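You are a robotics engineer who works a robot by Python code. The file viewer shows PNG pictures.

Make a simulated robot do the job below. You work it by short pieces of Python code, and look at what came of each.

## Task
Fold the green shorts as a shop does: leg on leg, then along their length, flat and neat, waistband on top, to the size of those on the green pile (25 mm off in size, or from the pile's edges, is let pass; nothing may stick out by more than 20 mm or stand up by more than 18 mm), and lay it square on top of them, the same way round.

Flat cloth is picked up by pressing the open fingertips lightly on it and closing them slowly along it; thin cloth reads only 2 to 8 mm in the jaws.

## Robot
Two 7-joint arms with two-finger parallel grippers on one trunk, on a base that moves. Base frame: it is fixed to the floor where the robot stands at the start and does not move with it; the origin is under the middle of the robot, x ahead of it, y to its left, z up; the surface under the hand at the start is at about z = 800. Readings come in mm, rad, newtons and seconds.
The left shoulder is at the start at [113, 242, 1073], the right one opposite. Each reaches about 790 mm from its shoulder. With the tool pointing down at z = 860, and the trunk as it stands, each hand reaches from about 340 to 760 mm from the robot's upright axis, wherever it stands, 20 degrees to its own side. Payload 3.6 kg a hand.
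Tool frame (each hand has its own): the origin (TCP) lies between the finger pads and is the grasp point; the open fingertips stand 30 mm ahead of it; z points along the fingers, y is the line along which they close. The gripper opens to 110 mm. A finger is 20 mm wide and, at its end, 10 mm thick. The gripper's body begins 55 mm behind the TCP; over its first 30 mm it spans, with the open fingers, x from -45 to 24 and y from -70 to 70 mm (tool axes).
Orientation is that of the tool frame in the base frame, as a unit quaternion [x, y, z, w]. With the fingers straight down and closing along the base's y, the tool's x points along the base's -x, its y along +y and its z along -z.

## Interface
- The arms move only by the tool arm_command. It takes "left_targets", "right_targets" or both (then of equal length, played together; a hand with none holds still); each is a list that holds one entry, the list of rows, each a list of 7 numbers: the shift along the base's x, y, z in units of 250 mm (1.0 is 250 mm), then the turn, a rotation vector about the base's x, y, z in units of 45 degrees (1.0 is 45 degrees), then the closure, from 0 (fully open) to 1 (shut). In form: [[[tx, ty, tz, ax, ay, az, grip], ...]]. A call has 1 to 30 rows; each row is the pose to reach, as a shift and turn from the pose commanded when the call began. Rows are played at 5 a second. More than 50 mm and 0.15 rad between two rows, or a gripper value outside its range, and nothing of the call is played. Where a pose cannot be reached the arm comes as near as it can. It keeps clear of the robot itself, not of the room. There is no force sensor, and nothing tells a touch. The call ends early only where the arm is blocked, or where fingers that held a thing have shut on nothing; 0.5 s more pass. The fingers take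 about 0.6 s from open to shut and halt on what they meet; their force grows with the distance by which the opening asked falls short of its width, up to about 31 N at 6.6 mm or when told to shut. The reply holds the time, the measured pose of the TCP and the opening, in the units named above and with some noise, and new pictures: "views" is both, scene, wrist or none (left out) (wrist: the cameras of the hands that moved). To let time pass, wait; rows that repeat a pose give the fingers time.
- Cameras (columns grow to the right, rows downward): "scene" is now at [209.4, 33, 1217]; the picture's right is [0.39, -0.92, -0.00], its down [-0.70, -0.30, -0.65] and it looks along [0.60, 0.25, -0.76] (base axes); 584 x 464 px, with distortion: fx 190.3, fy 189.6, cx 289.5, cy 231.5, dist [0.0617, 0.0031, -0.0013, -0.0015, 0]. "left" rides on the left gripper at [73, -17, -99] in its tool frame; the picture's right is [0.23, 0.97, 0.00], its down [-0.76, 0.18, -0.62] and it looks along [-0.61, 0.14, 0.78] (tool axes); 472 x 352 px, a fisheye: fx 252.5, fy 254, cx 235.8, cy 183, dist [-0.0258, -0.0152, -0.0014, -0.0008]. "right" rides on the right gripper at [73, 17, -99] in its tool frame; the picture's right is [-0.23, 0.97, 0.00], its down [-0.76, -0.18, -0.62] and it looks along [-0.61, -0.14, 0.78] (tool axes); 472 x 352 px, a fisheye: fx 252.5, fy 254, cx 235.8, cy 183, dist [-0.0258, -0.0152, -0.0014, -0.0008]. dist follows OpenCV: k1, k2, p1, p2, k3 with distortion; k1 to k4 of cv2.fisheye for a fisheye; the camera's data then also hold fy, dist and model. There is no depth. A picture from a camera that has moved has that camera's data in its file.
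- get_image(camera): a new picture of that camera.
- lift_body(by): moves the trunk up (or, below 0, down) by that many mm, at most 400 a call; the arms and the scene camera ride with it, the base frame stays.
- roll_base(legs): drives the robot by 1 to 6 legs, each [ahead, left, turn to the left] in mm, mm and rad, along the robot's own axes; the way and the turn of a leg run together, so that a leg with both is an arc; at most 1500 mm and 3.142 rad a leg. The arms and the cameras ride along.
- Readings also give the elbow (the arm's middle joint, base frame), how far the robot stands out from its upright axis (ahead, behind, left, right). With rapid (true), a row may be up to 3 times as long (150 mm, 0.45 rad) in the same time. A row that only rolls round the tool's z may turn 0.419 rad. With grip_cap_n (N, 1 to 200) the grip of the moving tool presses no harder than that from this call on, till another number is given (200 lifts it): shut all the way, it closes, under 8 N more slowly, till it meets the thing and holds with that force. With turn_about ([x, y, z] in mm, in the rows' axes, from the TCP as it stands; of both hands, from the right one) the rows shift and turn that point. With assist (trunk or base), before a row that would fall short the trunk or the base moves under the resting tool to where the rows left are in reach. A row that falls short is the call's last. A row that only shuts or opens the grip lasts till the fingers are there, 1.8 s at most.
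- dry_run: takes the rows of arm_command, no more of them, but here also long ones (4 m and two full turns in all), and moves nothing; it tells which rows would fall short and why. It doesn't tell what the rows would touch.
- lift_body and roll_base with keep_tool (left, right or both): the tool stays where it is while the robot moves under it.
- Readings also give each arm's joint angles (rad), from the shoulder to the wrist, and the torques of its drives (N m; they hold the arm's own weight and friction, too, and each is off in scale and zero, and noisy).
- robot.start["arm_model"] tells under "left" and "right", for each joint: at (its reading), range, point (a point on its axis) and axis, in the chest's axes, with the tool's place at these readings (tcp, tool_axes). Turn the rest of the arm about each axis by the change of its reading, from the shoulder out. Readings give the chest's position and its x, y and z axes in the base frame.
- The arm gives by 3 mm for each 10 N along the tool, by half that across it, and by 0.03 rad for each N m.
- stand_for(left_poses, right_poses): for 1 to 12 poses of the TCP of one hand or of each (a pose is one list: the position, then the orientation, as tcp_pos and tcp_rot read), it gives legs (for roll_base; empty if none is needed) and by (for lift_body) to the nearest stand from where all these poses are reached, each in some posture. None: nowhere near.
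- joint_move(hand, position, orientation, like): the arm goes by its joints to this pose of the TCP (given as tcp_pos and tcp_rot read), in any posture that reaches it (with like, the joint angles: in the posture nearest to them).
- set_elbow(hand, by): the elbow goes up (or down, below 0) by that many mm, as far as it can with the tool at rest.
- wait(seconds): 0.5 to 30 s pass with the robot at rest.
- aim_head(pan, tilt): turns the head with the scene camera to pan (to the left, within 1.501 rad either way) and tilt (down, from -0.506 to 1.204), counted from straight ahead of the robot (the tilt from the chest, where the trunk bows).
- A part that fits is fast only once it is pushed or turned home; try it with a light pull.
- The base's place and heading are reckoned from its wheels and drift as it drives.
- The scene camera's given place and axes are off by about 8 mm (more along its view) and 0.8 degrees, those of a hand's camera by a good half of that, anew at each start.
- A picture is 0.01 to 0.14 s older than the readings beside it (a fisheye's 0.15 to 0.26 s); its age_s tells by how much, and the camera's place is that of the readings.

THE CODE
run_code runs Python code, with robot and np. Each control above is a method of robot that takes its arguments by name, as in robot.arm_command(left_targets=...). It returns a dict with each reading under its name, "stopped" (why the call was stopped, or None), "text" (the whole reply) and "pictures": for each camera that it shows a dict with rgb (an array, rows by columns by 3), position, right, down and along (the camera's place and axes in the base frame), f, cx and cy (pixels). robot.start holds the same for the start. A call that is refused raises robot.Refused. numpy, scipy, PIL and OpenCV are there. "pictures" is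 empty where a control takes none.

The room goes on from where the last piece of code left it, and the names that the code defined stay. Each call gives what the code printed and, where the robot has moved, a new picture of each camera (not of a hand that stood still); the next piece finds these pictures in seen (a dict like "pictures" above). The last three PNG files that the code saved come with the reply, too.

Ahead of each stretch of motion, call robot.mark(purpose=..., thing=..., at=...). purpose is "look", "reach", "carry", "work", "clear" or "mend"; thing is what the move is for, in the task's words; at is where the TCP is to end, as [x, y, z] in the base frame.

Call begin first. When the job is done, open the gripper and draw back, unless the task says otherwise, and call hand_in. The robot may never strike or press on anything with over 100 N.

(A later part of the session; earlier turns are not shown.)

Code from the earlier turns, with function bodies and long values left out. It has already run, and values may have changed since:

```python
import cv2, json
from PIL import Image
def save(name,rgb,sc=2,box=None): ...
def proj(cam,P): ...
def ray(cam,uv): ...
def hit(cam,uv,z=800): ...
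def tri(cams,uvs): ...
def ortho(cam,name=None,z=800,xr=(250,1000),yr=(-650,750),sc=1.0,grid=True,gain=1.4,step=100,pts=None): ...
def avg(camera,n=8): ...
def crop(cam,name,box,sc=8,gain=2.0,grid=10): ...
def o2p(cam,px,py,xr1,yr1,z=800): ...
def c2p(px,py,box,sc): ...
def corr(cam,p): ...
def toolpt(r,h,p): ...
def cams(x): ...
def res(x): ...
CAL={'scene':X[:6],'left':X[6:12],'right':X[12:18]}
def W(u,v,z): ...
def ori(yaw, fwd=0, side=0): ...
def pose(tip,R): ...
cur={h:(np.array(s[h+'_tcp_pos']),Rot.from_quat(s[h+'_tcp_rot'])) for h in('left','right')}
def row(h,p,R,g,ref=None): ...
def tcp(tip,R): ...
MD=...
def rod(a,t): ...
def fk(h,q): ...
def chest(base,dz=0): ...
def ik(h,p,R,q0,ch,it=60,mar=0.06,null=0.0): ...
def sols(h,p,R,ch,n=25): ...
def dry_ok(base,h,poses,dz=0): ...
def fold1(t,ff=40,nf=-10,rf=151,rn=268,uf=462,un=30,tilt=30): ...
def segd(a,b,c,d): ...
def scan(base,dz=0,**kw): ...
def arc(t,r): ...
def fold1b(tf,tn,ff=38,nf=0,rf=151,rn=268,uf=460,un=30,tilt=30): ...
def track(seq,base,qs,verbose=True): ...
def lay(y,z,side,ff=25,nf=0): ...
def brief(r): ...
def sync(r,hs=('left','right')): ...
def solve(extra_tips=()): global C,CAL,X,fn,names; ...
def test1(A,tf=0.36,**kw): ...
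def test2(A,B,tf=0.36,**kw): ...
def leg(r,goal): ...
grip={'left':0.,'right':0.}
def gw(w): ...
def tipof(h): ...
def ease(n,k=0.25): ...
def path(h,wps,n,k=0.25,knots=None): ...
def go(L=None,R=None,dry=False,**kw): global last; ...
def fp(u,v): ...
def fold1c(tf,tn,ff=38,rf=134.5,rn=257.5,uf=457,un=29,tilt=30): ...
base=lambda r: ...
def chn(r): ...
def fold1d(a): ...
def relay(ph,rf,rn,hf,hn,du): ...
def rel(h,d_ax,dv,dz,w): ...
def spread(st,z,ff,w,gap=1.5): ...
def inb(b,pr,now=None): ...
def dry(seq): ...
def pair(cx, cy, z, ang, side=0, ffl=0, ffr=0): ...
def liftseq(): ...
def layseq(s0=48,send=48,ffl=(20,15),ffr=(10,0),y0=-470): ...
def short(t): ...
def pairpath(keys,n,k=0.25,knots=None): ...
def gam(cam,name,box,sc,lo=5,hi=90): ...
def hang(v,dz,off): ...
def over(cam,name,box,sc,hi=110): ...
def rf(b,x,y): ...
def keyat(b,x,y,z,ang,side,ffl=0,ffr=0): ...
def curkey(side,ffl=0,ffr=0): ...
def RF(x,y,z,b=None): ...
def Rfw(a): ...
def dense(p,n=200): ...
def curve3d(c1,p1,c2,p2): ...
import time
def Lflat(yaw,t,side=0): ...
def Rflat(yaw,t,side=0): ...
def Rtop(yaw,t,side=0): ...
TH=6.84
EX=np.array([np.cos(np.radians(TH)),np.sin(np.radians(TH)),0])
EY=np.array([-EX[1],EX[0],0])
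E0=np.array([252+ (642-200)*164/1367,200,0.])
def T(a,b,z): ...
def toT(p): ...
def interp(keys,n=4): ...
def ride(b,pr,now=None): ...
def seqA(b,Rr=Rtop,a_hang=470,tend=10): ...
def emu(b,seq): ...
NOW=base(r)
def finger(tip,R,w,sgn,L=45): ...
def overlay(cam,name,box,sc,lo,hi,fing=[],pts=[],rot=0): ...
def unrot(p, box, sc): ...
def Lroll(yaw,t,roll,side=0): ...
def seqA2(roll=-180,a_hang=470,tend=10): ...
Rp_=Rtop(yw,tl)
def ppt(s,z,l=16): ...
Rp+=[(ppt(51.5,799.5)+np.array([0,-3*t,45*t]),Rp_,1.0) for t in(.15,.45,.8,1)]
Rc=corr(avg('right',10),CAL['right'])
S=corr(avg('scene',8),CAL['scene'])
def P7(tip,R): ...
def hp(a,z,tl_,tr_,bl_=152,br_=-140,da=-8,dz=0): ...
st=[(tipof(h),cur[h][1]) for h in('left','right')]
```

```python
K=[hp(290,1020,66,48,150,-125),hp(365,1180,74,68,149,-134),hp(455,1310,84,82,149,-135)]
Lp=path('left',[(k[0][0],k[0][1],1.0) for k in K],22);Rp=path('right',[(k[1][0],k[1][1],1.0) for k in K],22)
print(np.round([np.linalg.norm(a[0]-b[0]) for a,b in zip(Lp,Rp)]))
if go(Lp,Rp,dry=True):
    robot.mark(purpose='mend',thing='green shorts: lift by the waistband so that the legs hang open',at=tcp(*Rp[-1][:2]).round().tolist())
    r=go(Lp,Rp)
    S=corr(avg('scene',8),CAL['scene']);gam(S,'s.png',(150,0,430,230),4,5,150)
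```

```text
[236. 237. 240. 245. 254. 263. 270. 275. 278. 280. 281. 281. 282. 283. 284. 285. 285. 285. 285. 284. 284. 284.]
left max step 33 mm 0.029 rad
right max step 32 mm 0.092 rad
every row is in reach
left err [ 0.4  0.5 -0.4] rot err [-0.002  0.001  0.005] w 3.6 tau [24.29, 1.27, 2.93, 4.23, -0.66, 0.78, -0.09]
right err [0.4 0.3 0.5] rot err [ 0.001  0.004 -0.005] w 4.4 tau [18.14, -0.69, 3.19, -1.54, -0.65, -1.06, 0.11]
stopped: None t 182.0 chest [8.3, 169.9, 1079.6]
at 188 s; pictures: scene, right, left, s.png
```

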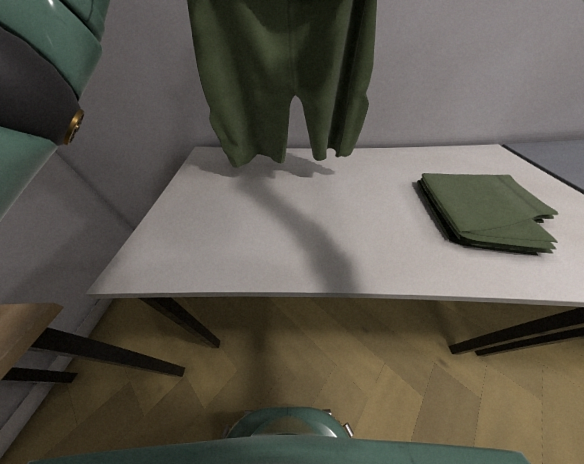

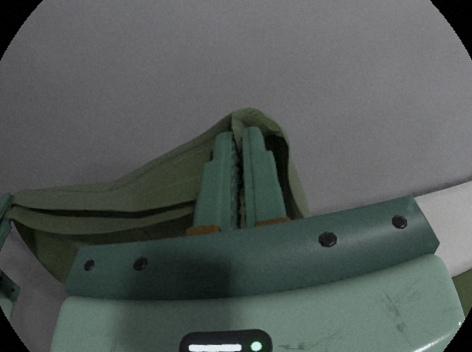

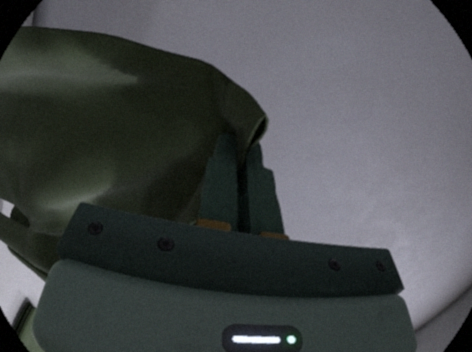

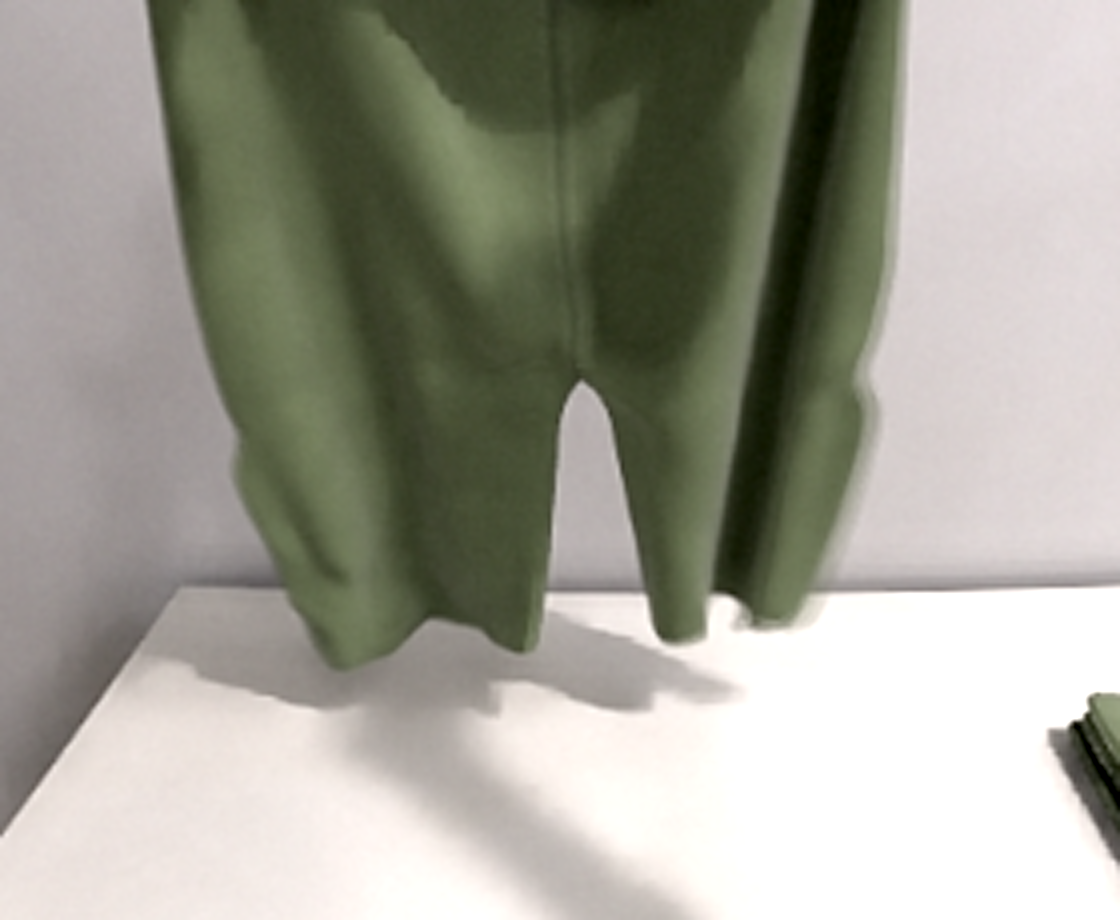

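```python
robot.mark(purpose='look',thing='green shorts: hanging waistband',at=tcp(*Rp[-1][:2]).round().tolist())
r=robot.aim_head(pan=0,tilt=0.58);last=r
S=corr(avg('scene',8),CAL['scene']);gam(S,'s.png',(130,0,450,260),4,5,130)
Rc=corr(avg('right',8),CAL['right']);gam(Rc,'r.png',(0,80,340,300),3,5,110)
```

```text
at 190 s; pictures: scene, s.png, r.png
```

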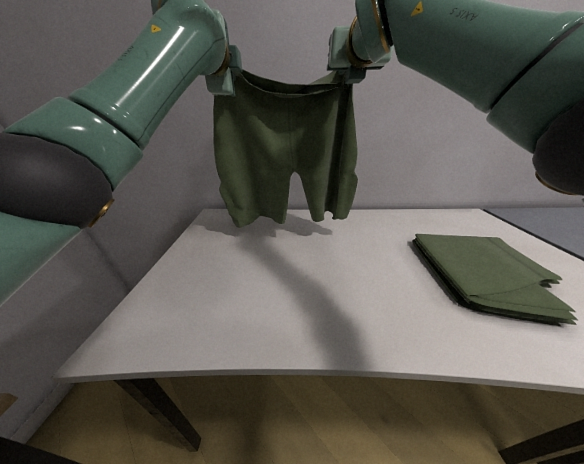

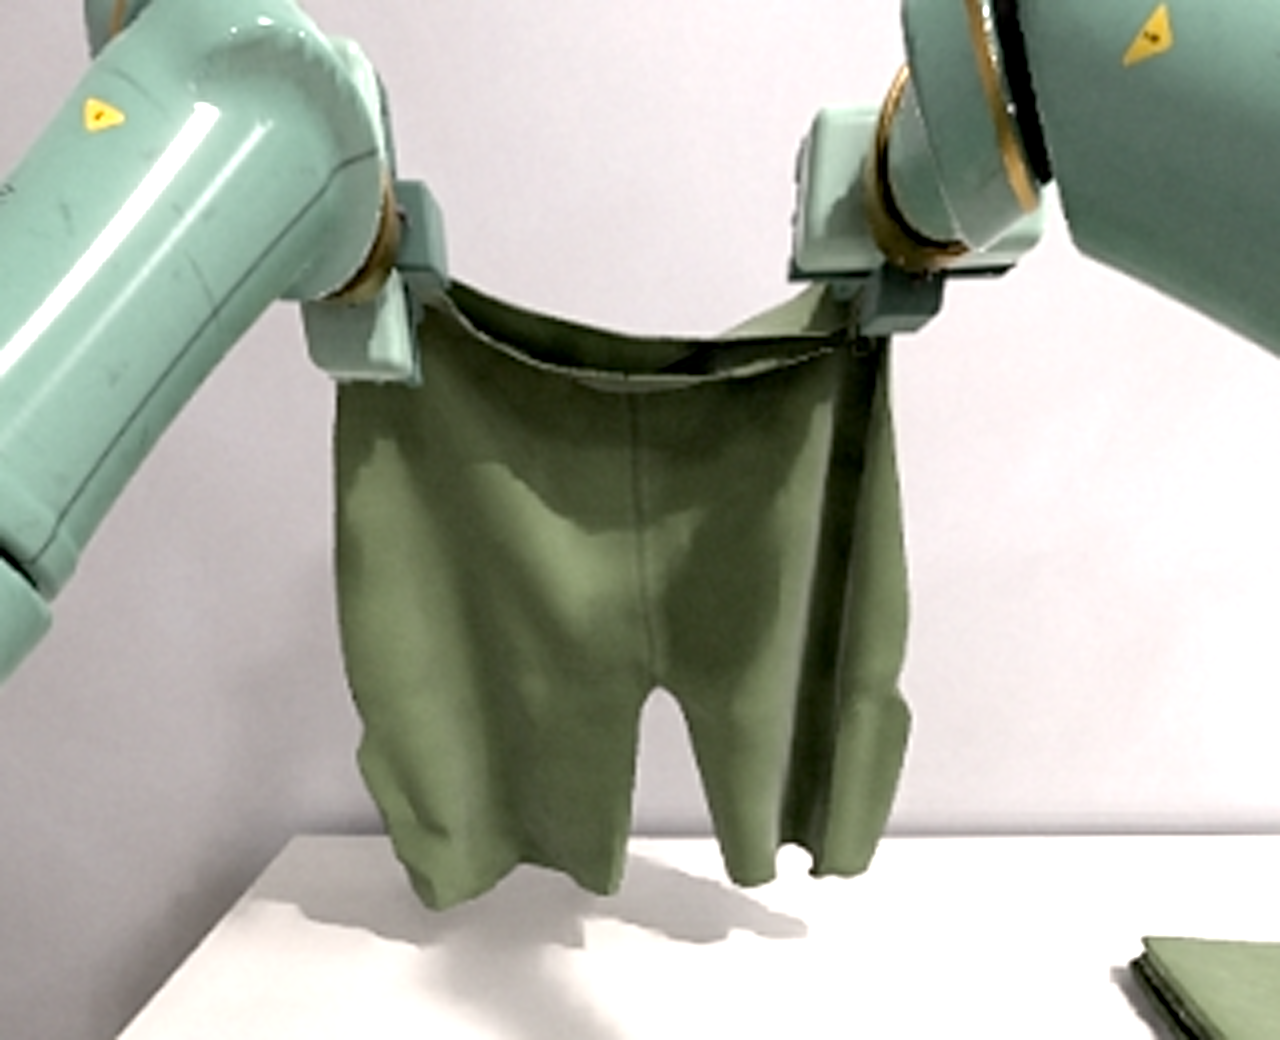

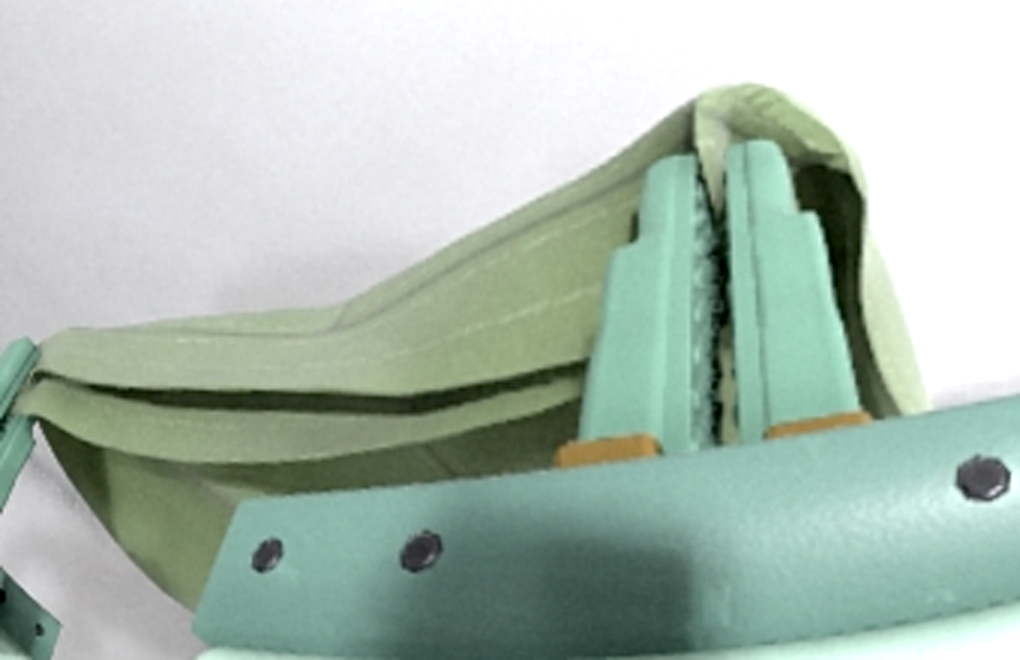

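```python
bl_,br_=157,-143
K1=[hp(438,1275,82,80,bl_,br_),hp(385,1226,78,75,bl_,br_),hp(310,1170,70,66,bl_,br_),hp(215,1090,54,50,bl_,br_)]
K2=[hp(130,1005,38,34,bl_,br_),hp(65,925,24,20,bl_,br_),hp(15,850,12,8,bl_,br_,dz=-4),hp(-3,815,6,3,bl_,br_,dz=-6)]
print(short(dry(interp([[(tipof(h),cur[h][1]) for h in('left','right')]]+K1+K2,2))))
kn=[0.14,0.36,0.63,1]
Lp=path('left',[(k[0][0],k[0][1],1.0) for k in K1],16,knots=kn);Rp=path('right',[(k[1][0],k[1][1],1.0) for k in K1],16,knots=kn)
if go(Lp,Rp,dry=True):
    robot.mark(purpose='mend',thing='green shorts: lay them open on the table',at=tcp(*K2[-1][1]).round().tolist())
    r=go(Lp,Rp)
    S=corr(avg('scene',8),CAL['scene']);gam(S,'s.png',(130,60,450,320),4,5,130)
```

```text
[]
left max step 26 mm 0.057 rad
right max step 26 mm 0.057 rad
every row is in reach
left err [-0.2 -1.2 -0.2] rot err [-0.004 -0.004 -0.007] w 3.6 tau [18.57, 3.16, 5.79, -0.95, -1.42, -1.38, -0.09]
right err [-0.9  1.1  0. ] rot err [ 0.006 -0.002  0.   ] w 4.4 tau [12.16, -0.79, 4.65, -4.18, -0.72, 0.12, -0.11]
stopped: None t 193.8 chest [8.0, 169.7, 1080.0]
at 195 s; pictures: scene, right, left, s.png
```

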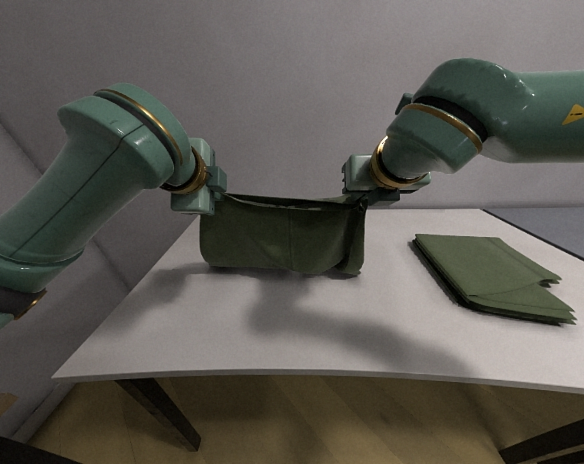

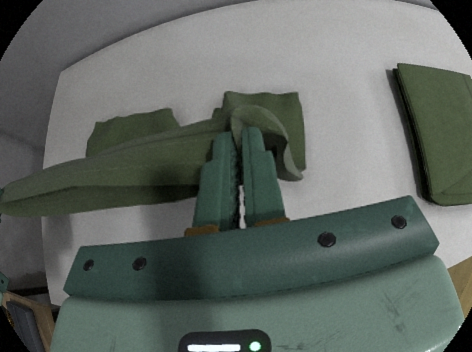

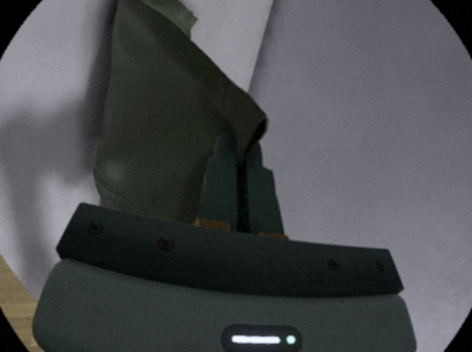

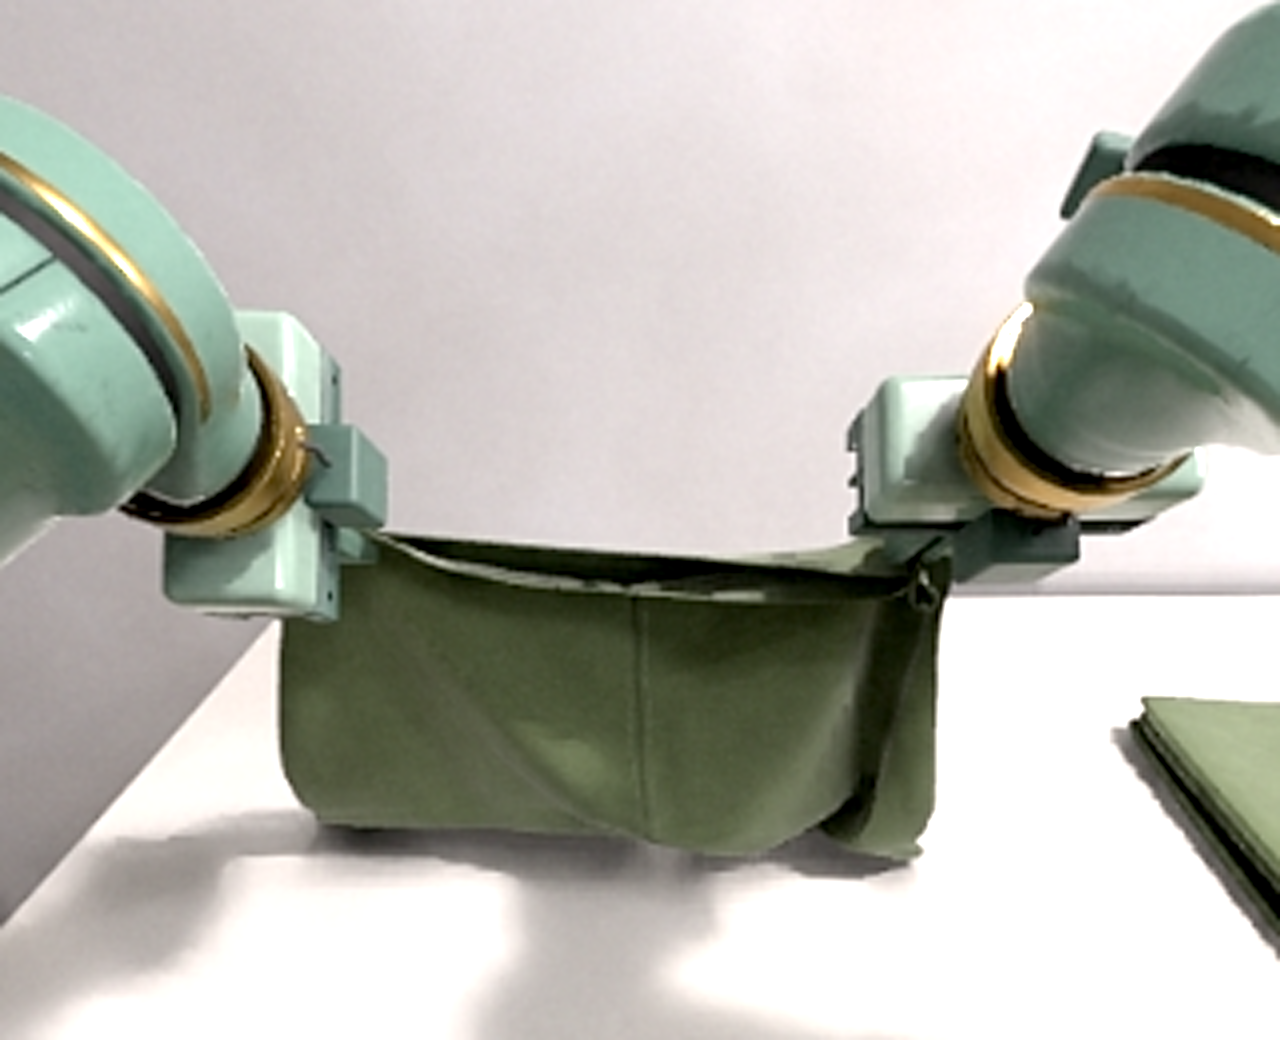

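```python
def orthoT(cam,name=None,z=802,ar=(-100,600),brr=(-400,400),sc=1.5,gain=1.8,step=50,pts=None,grid=True):
    As=ar[1]-np.arange(int((ar[1]-ar[0])*sc))/sc;Bs=brr[1]-np.arange(int((brr[1]-brr[0])*sc))/sc
    A,B=np.meshgrid(As,Bs,indexing='ij');P=E0+A[...,None]*EX+B[...,None]*EY+np.array([0,0,z])
    uv=proj(cam,P).astype(np.float32);im=cv2.remap(cam.get('f32',cam['rgb'].astype(np.float32)),uv[...,0],uv[...,1],cv2.INTER_CUBIC)
    im=np.ascontiguousarray(np.clip(im*gain,0,255).astype(np.uint8))
    if grid:
        o=im.copy()
        for x in range(int(np.ceil(ar[0]/step)*step),ar[1],step):
            r_=int((ar[1]-x)*sc);cv2.line(o,(0,r_),(im.shape[1],r_),(255,255,0),1);[cv2.putText(i_,str(x),(2,r_-3),0,0.45,(255,0,0),1) for i_ in(im,o)]
        for y in range(int(np.ceil(brr[0]/step)*step),brr[1],step):
            c=int((brr[1]-y)*sc);cv2.line(o,(c,0),(c,im.shape[0]),(255,255,0),1);[cv2.putText(i_,str(y),(c+2,12),0,0.45,(255,0,0),1) for i_ in(im,o)]
        im=cv2.addWeighted(im,0.75,o,0.25,0)
    if pts is not None:
        for p in pts: cv2.circle(im,(int((brr[1]-p[1])*sc),int((ar[1]-p[0])*sc)),3,(255,0,255),-1)
    if name: Image.fromarray(im).save(name)
    return im
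Rc=corr(avg('right',8),CAL['right'])
orthoT(Rc,'o.png',z=806,ar=(200,750),brr=(-550,450),sc=1.2)
orthoT(S,'o2.png',z=800,ar=(-80,80),brr=(-600,500),sc=1.2,step=20,gain=1.5)
```

```text
at 195 s; pictures: o.png, o2.png
```

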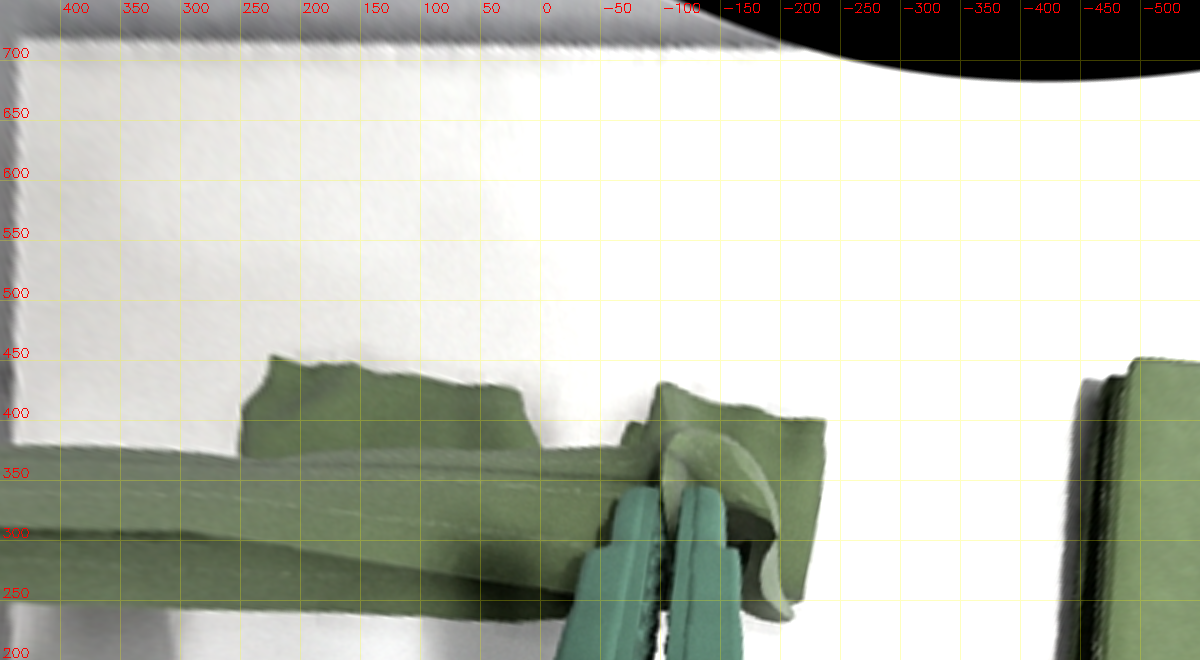

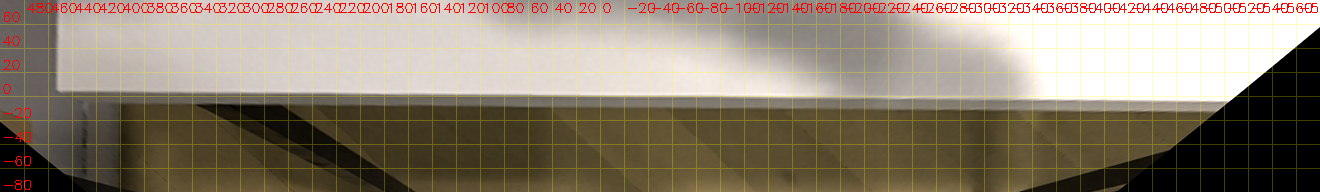

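```python
K2=[hp(145,1010,39,35,bl_,br_,da=-10),hp(75,925,24,20,bl_,br_,da=-12),hp(20,852,12,8,bl_,br_,da=-14,dz=-3),hp(-8,816,5,1,bl_,br_,da=-16,dz=-6)]
kn=[0.28,0.58,0.85,1]
Lp=path('left',[(k[0][0],k[0][1],1.0) for k in K2],16,knots=kn);Rp=path('right',[(k[1][0],k[1][1],1.0) for k in K2],16,knots=kn)
if go(Lp,Rp,dry=True):
    robot.mark(purpose='mend',thing='green shorts: lay them open on the table',at=tcp(*K2[-1][1]).round().tolist())
    r=go(Lp,Rp)
    S=corr(avg('scene',8),CAL['scene']);orthoT(S,'o.png',z=805,ar=(-100,550),brr=(-400,400),sc=1.5)
```

```text
left max step 27 mm 0.071 rad
right max step 27 mm 0.071 rad
every row is in reach
left err [-0.7 -1.   0.6] rot err [-0.006 -0.002 -0.005] w 3.6 tau [13.33, 4.32, 4.53, 1.6, -0.16, -1.05, -0.01]
right err [-0.9  1.7  1.3] rot err [ 0.004 -0.01  -0.005] w 4.4 tau [10.15, -0.43, 2.73, -0.1, 0.43, 0.99, -0.05]
stopped: None t 198.2 chest [8.2, 169.9, 1079.2]
at 198 s; pictures: scene, right, left, o.png
```

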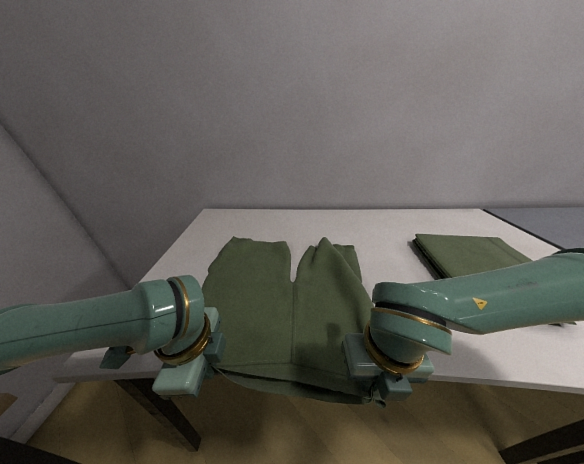

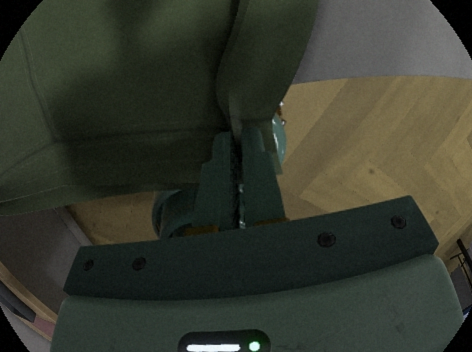

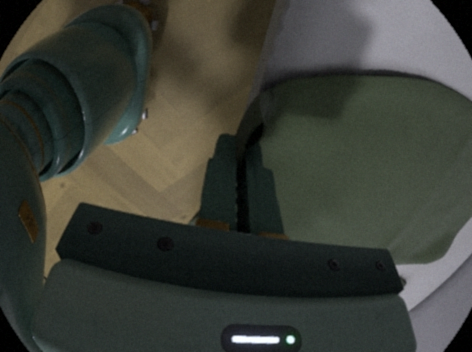

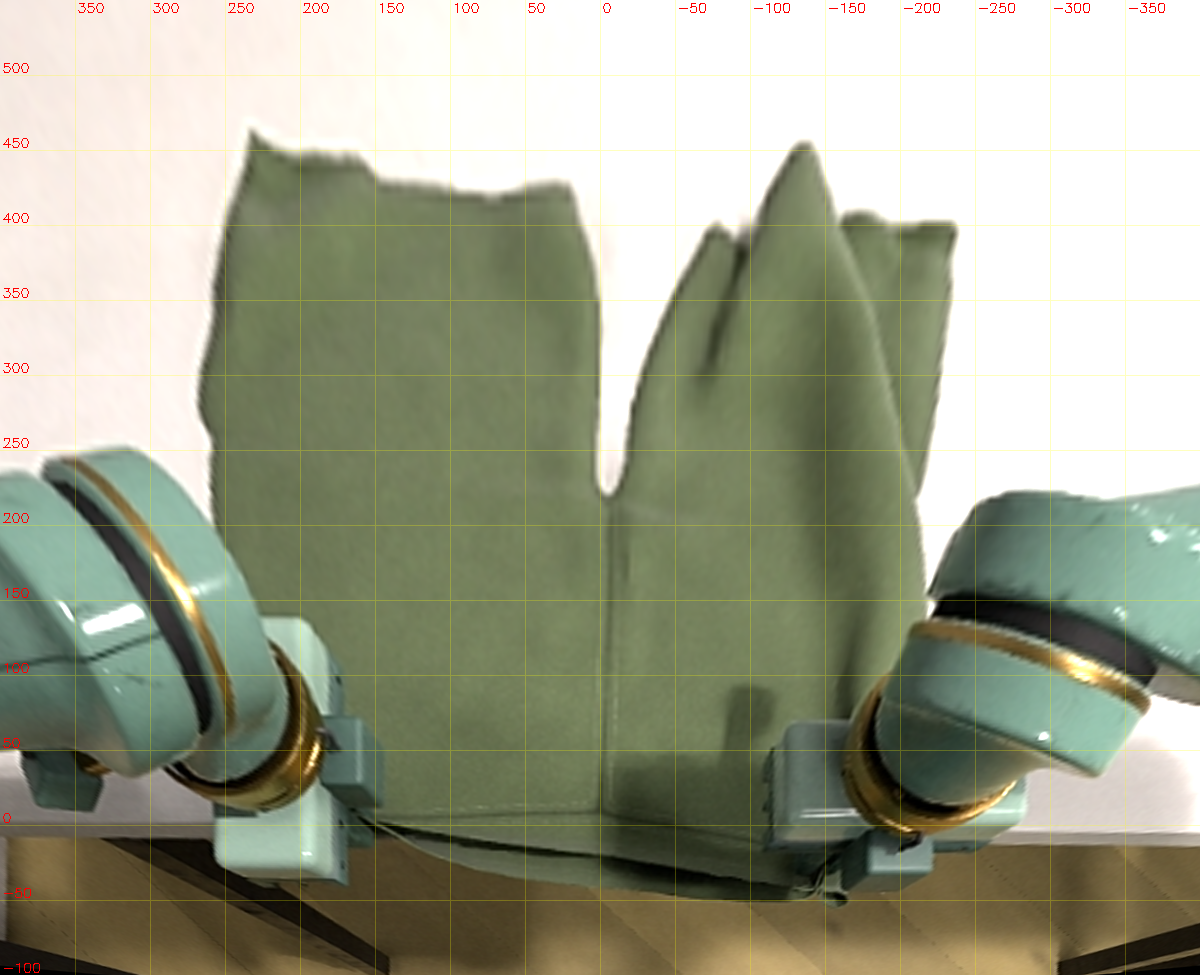

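```python
def stand(a,b,h=0): return tuple(T(a,b,0)[:2])+(TH+h,)
def margin(h,q): m=MD[h];return np.minimum(q-m['lo'],m['hi']-q)
SEED={'left':[[1.8,0.6,-1.6,1.9,2.0,-1.8,1.5],[1.8,0.6,-1.6,1.9,1.5,-1.8,-1.5],[1.4,0.3,-1.4,1.5,0.8,-1.7,-1.2]],'right':[[2.0,0.6,-1.8,2.0,-2.4,1.8,1.2],[1.8,0.3,-1.4,1.7,-2.3,2.2,-1.8],[2.0,0.3,-1.8,1.2,-2.6,1.2,1.0]]}
def feas(h,tip,R,st):
    ch=chest(st);best=(1e9,None,None)
    for s in SEED[h]:
        q,ep,er,P=ik(h,tcp(tip,R),R,s,ch,40,mar=0.05,null=0.1)
        if ep+200*er<best[0]:best=(ep+200*er,q,P)
        if best[0]<1:break
    return best
import itertools
t0_=time.time();res=[]
for far,near in(('left','right'),('right','left')):
  for a,b,h in itertools.product((-320,-280,-240),(-120,-60,0,60,120),(-20,0,20)):
    st=stand(a,b,h);sc_=[]
    for (bf,zf),(bn,zn) in(((257,803),(148,803)),((0,1035),(0,935)),((-227,815),(-128,812))):
        ef=min(feas(far,T(415,bf,zf),Rtop(TH,t),st)[0] for t in(30,48))
        en=min(feas(near,T(14,bn,zn),Rtop(TH,t),st)[0] for t in(-8,))
        sc_.append((round(ef),round(en)))
    res.append((far,a,b,h,sc_))
print(time.time()-t0_)
for r_ in sorted(res,key=lambda r:sum(map(sum,r[4])))[:25]:print(r_)
```

```text
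13.906856060028076
('right', -240, -60, 20, [(15, 0), (0, 0), (0, 17)])
('left', -280, 60, -20, [(0, 43), (0, 0), (0, 0)])
('left', -240, 60, -20, [(0, 44), (0, 0), (0, 0)])
('right', -280, -60, 20, [(29, 0), (0, 0), (0, 17)])
('left', -240, 120, -20, [(0, 0), (0, 0), (57, 0)])
('left', -280, 120, -20, [(0, 0), (0, 0), (64, 0)])
('left', -320, 60, -20, [(0, 45), (0, 0), (20, 0)])
('left', -240, -60, 0, [(0, 56), (0, 0), (7, 10)])
('right', -240, -120, 20, [(73, 0), (0, 0), (0, 0)])
('right', -280, 60, 0, [(54, 0), (0, 0), (0, 23)])
('right', -320, 60, 0, [(73, 0), (0, 0), (0, 8)])
('right', -280, -120, 20, [(85, 0), (0, 0), (0, 0)])
('right', -240, 0, 20, [(0, 0), (0, 0), (0, 92)])
('left', -320, -60, 0, [(0, 37), (0, 0), (61, 0)])
('right', -240, 60, 0, [(41, 20), (0, 0), (0, 37)])
('left', -320, -120, 0, [(0, 102), (0, 0), (0, 0)])
('left', -280, -60, 0, [(0, 46), (0, 0), (58, 0)])
('left', -240, 0, -20, [(0, 104), (0, 0), (0, 0)])
('right', -280, 0, 20, [(0, 0), (0, 0), (0, 106)])
('left', -320, 0, -20, [(0, 107), (0, 0), (0, 0)])
('left', -280, 0, -20, [(0, 108), (0, 0), (0, 0)])
('left', -280, -120, 0, [(0, 109), (0, 0), (0, 0)])
('right', -320, 0, 20, [(0, 0), (0, 0), (0, 121)])
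('left', -240, -120, 0, [(0, 124), (0, 0), (0, 0)])
('right', -320, 0, 0, [(127, 0), (0, 0), (0, 0)])
at 198 s; pictures: none, as the robot has not moved
```

```python
res=[]
for a,b,h in itertools.product((-300,-270,-245),(70,95,120,150,180),(-20,-27,-34)):
    st=stand(a,b,h);sc_=[]
    for (bf,zf),(bn,zn) in(((262,803),(152,803)),((0,1035),(0,935)),((-232,815),(-132,812))):
        ef=[round(feas('left',T(415,bf,zf),Rtop(TH,t),st)[0]) for t in(35,50)]
        en=[round(feas('right',T(14,bn,zn),Rtop(TH,t),st)[0]) for t in(-10,0)]
        sc_.append((ef,en))
    res.append((a,b,h,sc_))
for r_ in sorted(res,key=lambda r:sum(min(x)+0.1*max(x) for s in r[3] for x in s))[:16]:print(r_)
```

```text
(-245, 150, -34, [([0, 0], [19, 16]), ([0, 0], [0, 0]), ([3, 0], [0, 0])])
(-245, 120, -27, [([0, 0], [13, 15]), ([0, 0], [0, 0]), ([13, 3], [0, 0])])
(-245, 180, -34, [([0, 0], [0, 0]), ([0, 0], [0, 0]), ([47, 19], [0, 0])])
(-270, 150, -34, [([0, 0], [24, 18]), ([0, 0], [0, 0]), ([25, 1], [0, 0])])
(-270, 120, -27, [([0, 0], [15, 14]), ([0, 0], [0, 0]), ([39, 12], [0, 0])])
(-245, 95, -20, [([0, 0], [1, 7]), ([0, 0], [0, 0]), ([34, 26], [0, 16])])
(-245, 70, -20, [([0, 0], [33, 32]), ([0, 0], [0, 0]), ([10, 0], [0, 10])])
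(-245, 150, -27, [([0, 0], [0, 0]), ([0, 0], [0, 0]), ([76, 31], [0, 0])])
(-270, 95, -20, [([0, 0], [0, 3]), ([0, 0], [0, 0]), ([58, 36], [0, 0])])
(-270, 70, -20, [([0, 0], [35, 30]), ([0, 0], [0, 0]), ([22, 8], [0, 0])])
(-245, 95, -27, [([0, 0], [50, 39]), ([0, 0], [0, 0]), ([0, 0], [0, 0])])
(-270, 95, -27, [([0, 0], [49, 39]), ([0, 0], [0, 0]), ([4, 0], [0, 0])])
(-245, 120, -34, [([0, 0], [60, 46]), ([0, 0], [0, 0]), ([0, 0], [0, 0])])
(-300, 95, -27, [([0, 0], [54, 41]), ([0, 0], [0, 0]), ([33, 4], [0, 0])])
(-270, 180, -34, [([0, 0], [0, 0]), ([0, 0], [0, 0]), ([61, 48], [0, 0])])
(-270, 120, -34, [([0, 0], [64, 48]), ([0, 0], [0, 0]), ([0, 0], [0, 0])])
at 198 s; pictures: none, as the robot has not moved
```

```python
Rl,Rr_=cur['left'][1],cur['right'][1];pl,pr=tipof('left'),tipof('right')
Lp=[(pl,Rl,gw(20)),(pl-2*EX,Rl,gw(44))]+[(pl+np.array([0,0,z])+d*EX,Rl,gw(50)) for z,d in((12,-3),(35,0),(60,12))]
Rp=[(pr-7*EY,Rr_,gw(20)),(pr-18*EY,Rr_,gw(42))]+[(pr-20*EY+np.array([0,0,z])+d*EX,Rr_,gw(46)) for z,d in((12,0),(35,2),(60,12))]
sv=(dict(cur),dict(grip))
for h,s in(('left',Lp),('right',Rp)): cur[h]=(tcp(*s[-1][:2]),s[-1][1]);grip[h]=s[-1][2]
L2=path('left',[(T(170,205,935),Lroll(TH+4,25,45),gw(50)),(T(405,235,885),Rtop(TH+8,50),gw(50))],17,k=0.2)
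R2=path('right',[(T(160,-205,945),Rtop(TH-4,25),gw(50)),(T(372,-232,885),Rtop(TH-8,50),gw(50))],17,k=0.2)
cur.update(sv[0]);grip.update(sv[1])
if go(Lp+L2,Rp+R2,dry=True):
    robot.mark(purpose='reach',thing='green shorts: let go of the waistband, go to the outer hem corners',at=tcp(*R2[-1][:2]).round().tolist())
    r=go(Lp+L2,Rp+R2)
    S=corr(avg('scene',8),CAL['scene']);orthoT(S,'o.png',z=805,ar=(-100,550),brr=(-400,400),sc=1.5)
    Lc=corr(avg('left',12),CAL['left']);Rc=corr(avg('right',8),CAL['right']);gam(Lc,'l.png',(60,0,420,260),3,3,100);gam(Rc,'r.png',(40,0,400,260),3,5,130)
```

```text
left max step 35 mm 0.116 rad
right max step 32 mm 0.061 rad
every row is in reach
left err [ 1.2 -0.8 -0.3] rot err [0.003 0.001 0.001] w 49.6 tau [23.33, 0.63, 4.89, 4.75, -0.53, 0.22, -0.05]
right err [ 0.2  0.1 -0.6] rot err [-0.001  0.004 -0.   ] w 49.4 tau [15.98, -1.79, 6.71, -0.97, -0.53, -0.56, -0.01]
stopped: None t 203.7 chest [8.3, 169.7, 1079.5]
at 204 s; pictures: scene, right, left, o.png, l.png, r.png
```

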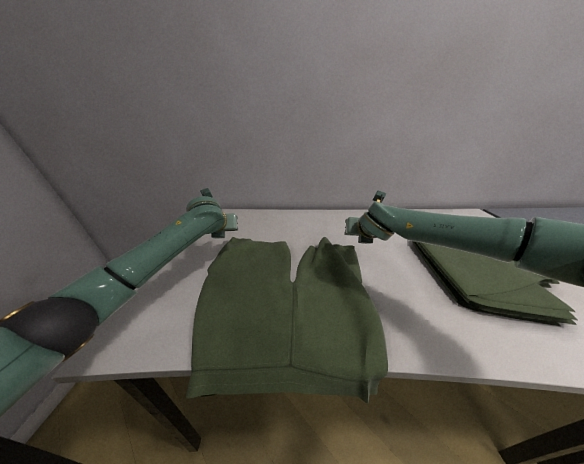

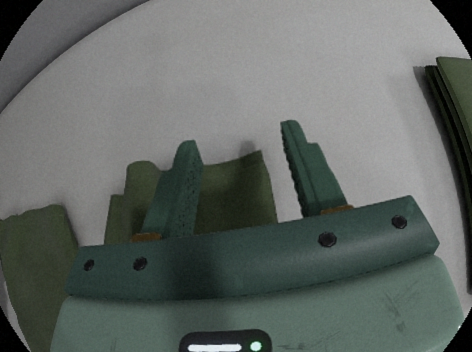

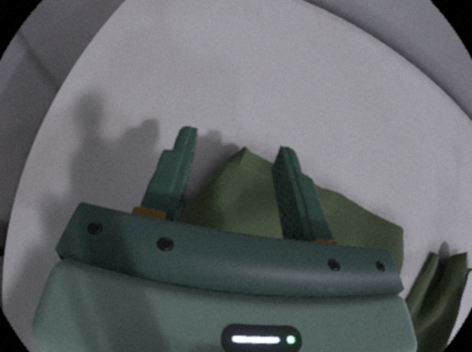

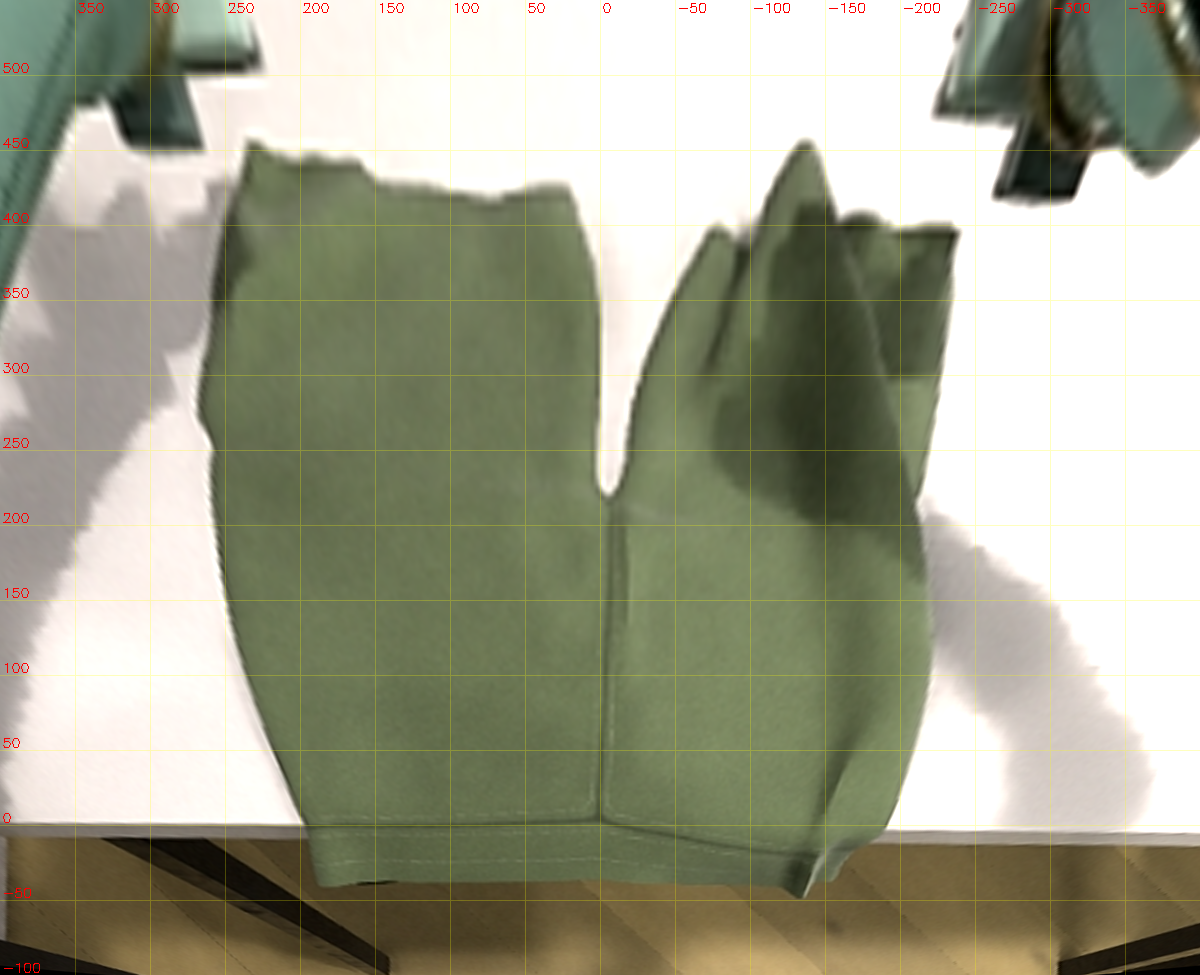

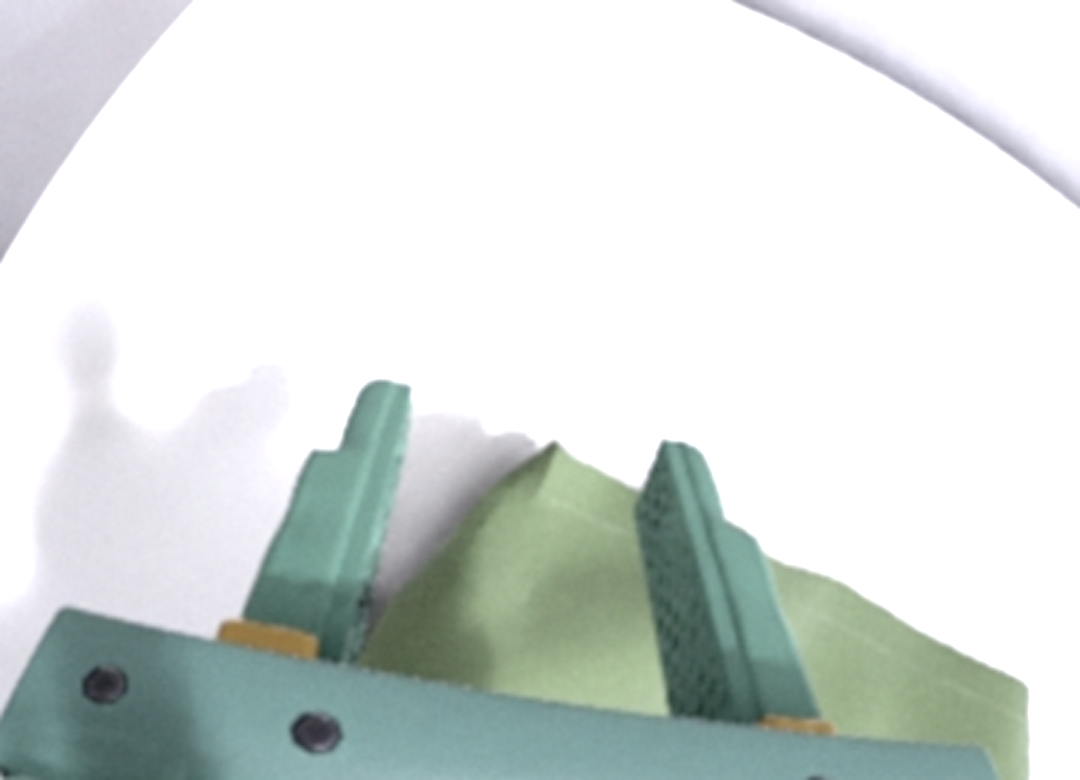

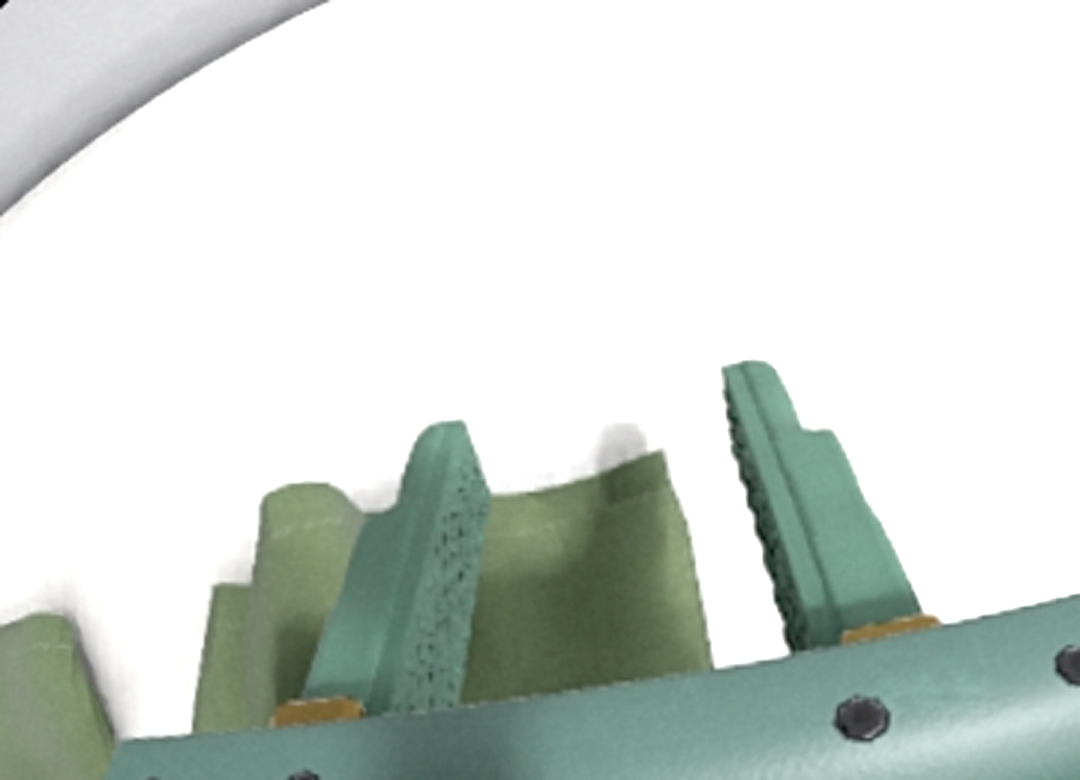

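```python
Lc=corr(avg('left',24),CAL['left'])
a1=orthoT(Lc,None,z=808,ar=(320,500),brr=(-20,340),sc=3,gain=3.2,step=20)
a2=orthoT(Rc,None,z=804,ar=(300,480),brr=(-340,20),sc=3,gain=2.3,step=20)
Image.fromarray(np.vstack([a1,a2])).save('o.png')
S=corr(avg('scene',24),CAL['scene']);gam(S,'s.png',(195,225,305,300),10,10,110)
for nm,pl_,ps in(('peak',(553/3+60,443/3),None),):
    pass
gam(Lc,'l.png',(170,120,410,270),5,15,70)
```

```text
at 204 s; pictures: o.png, s.png, l.png
```

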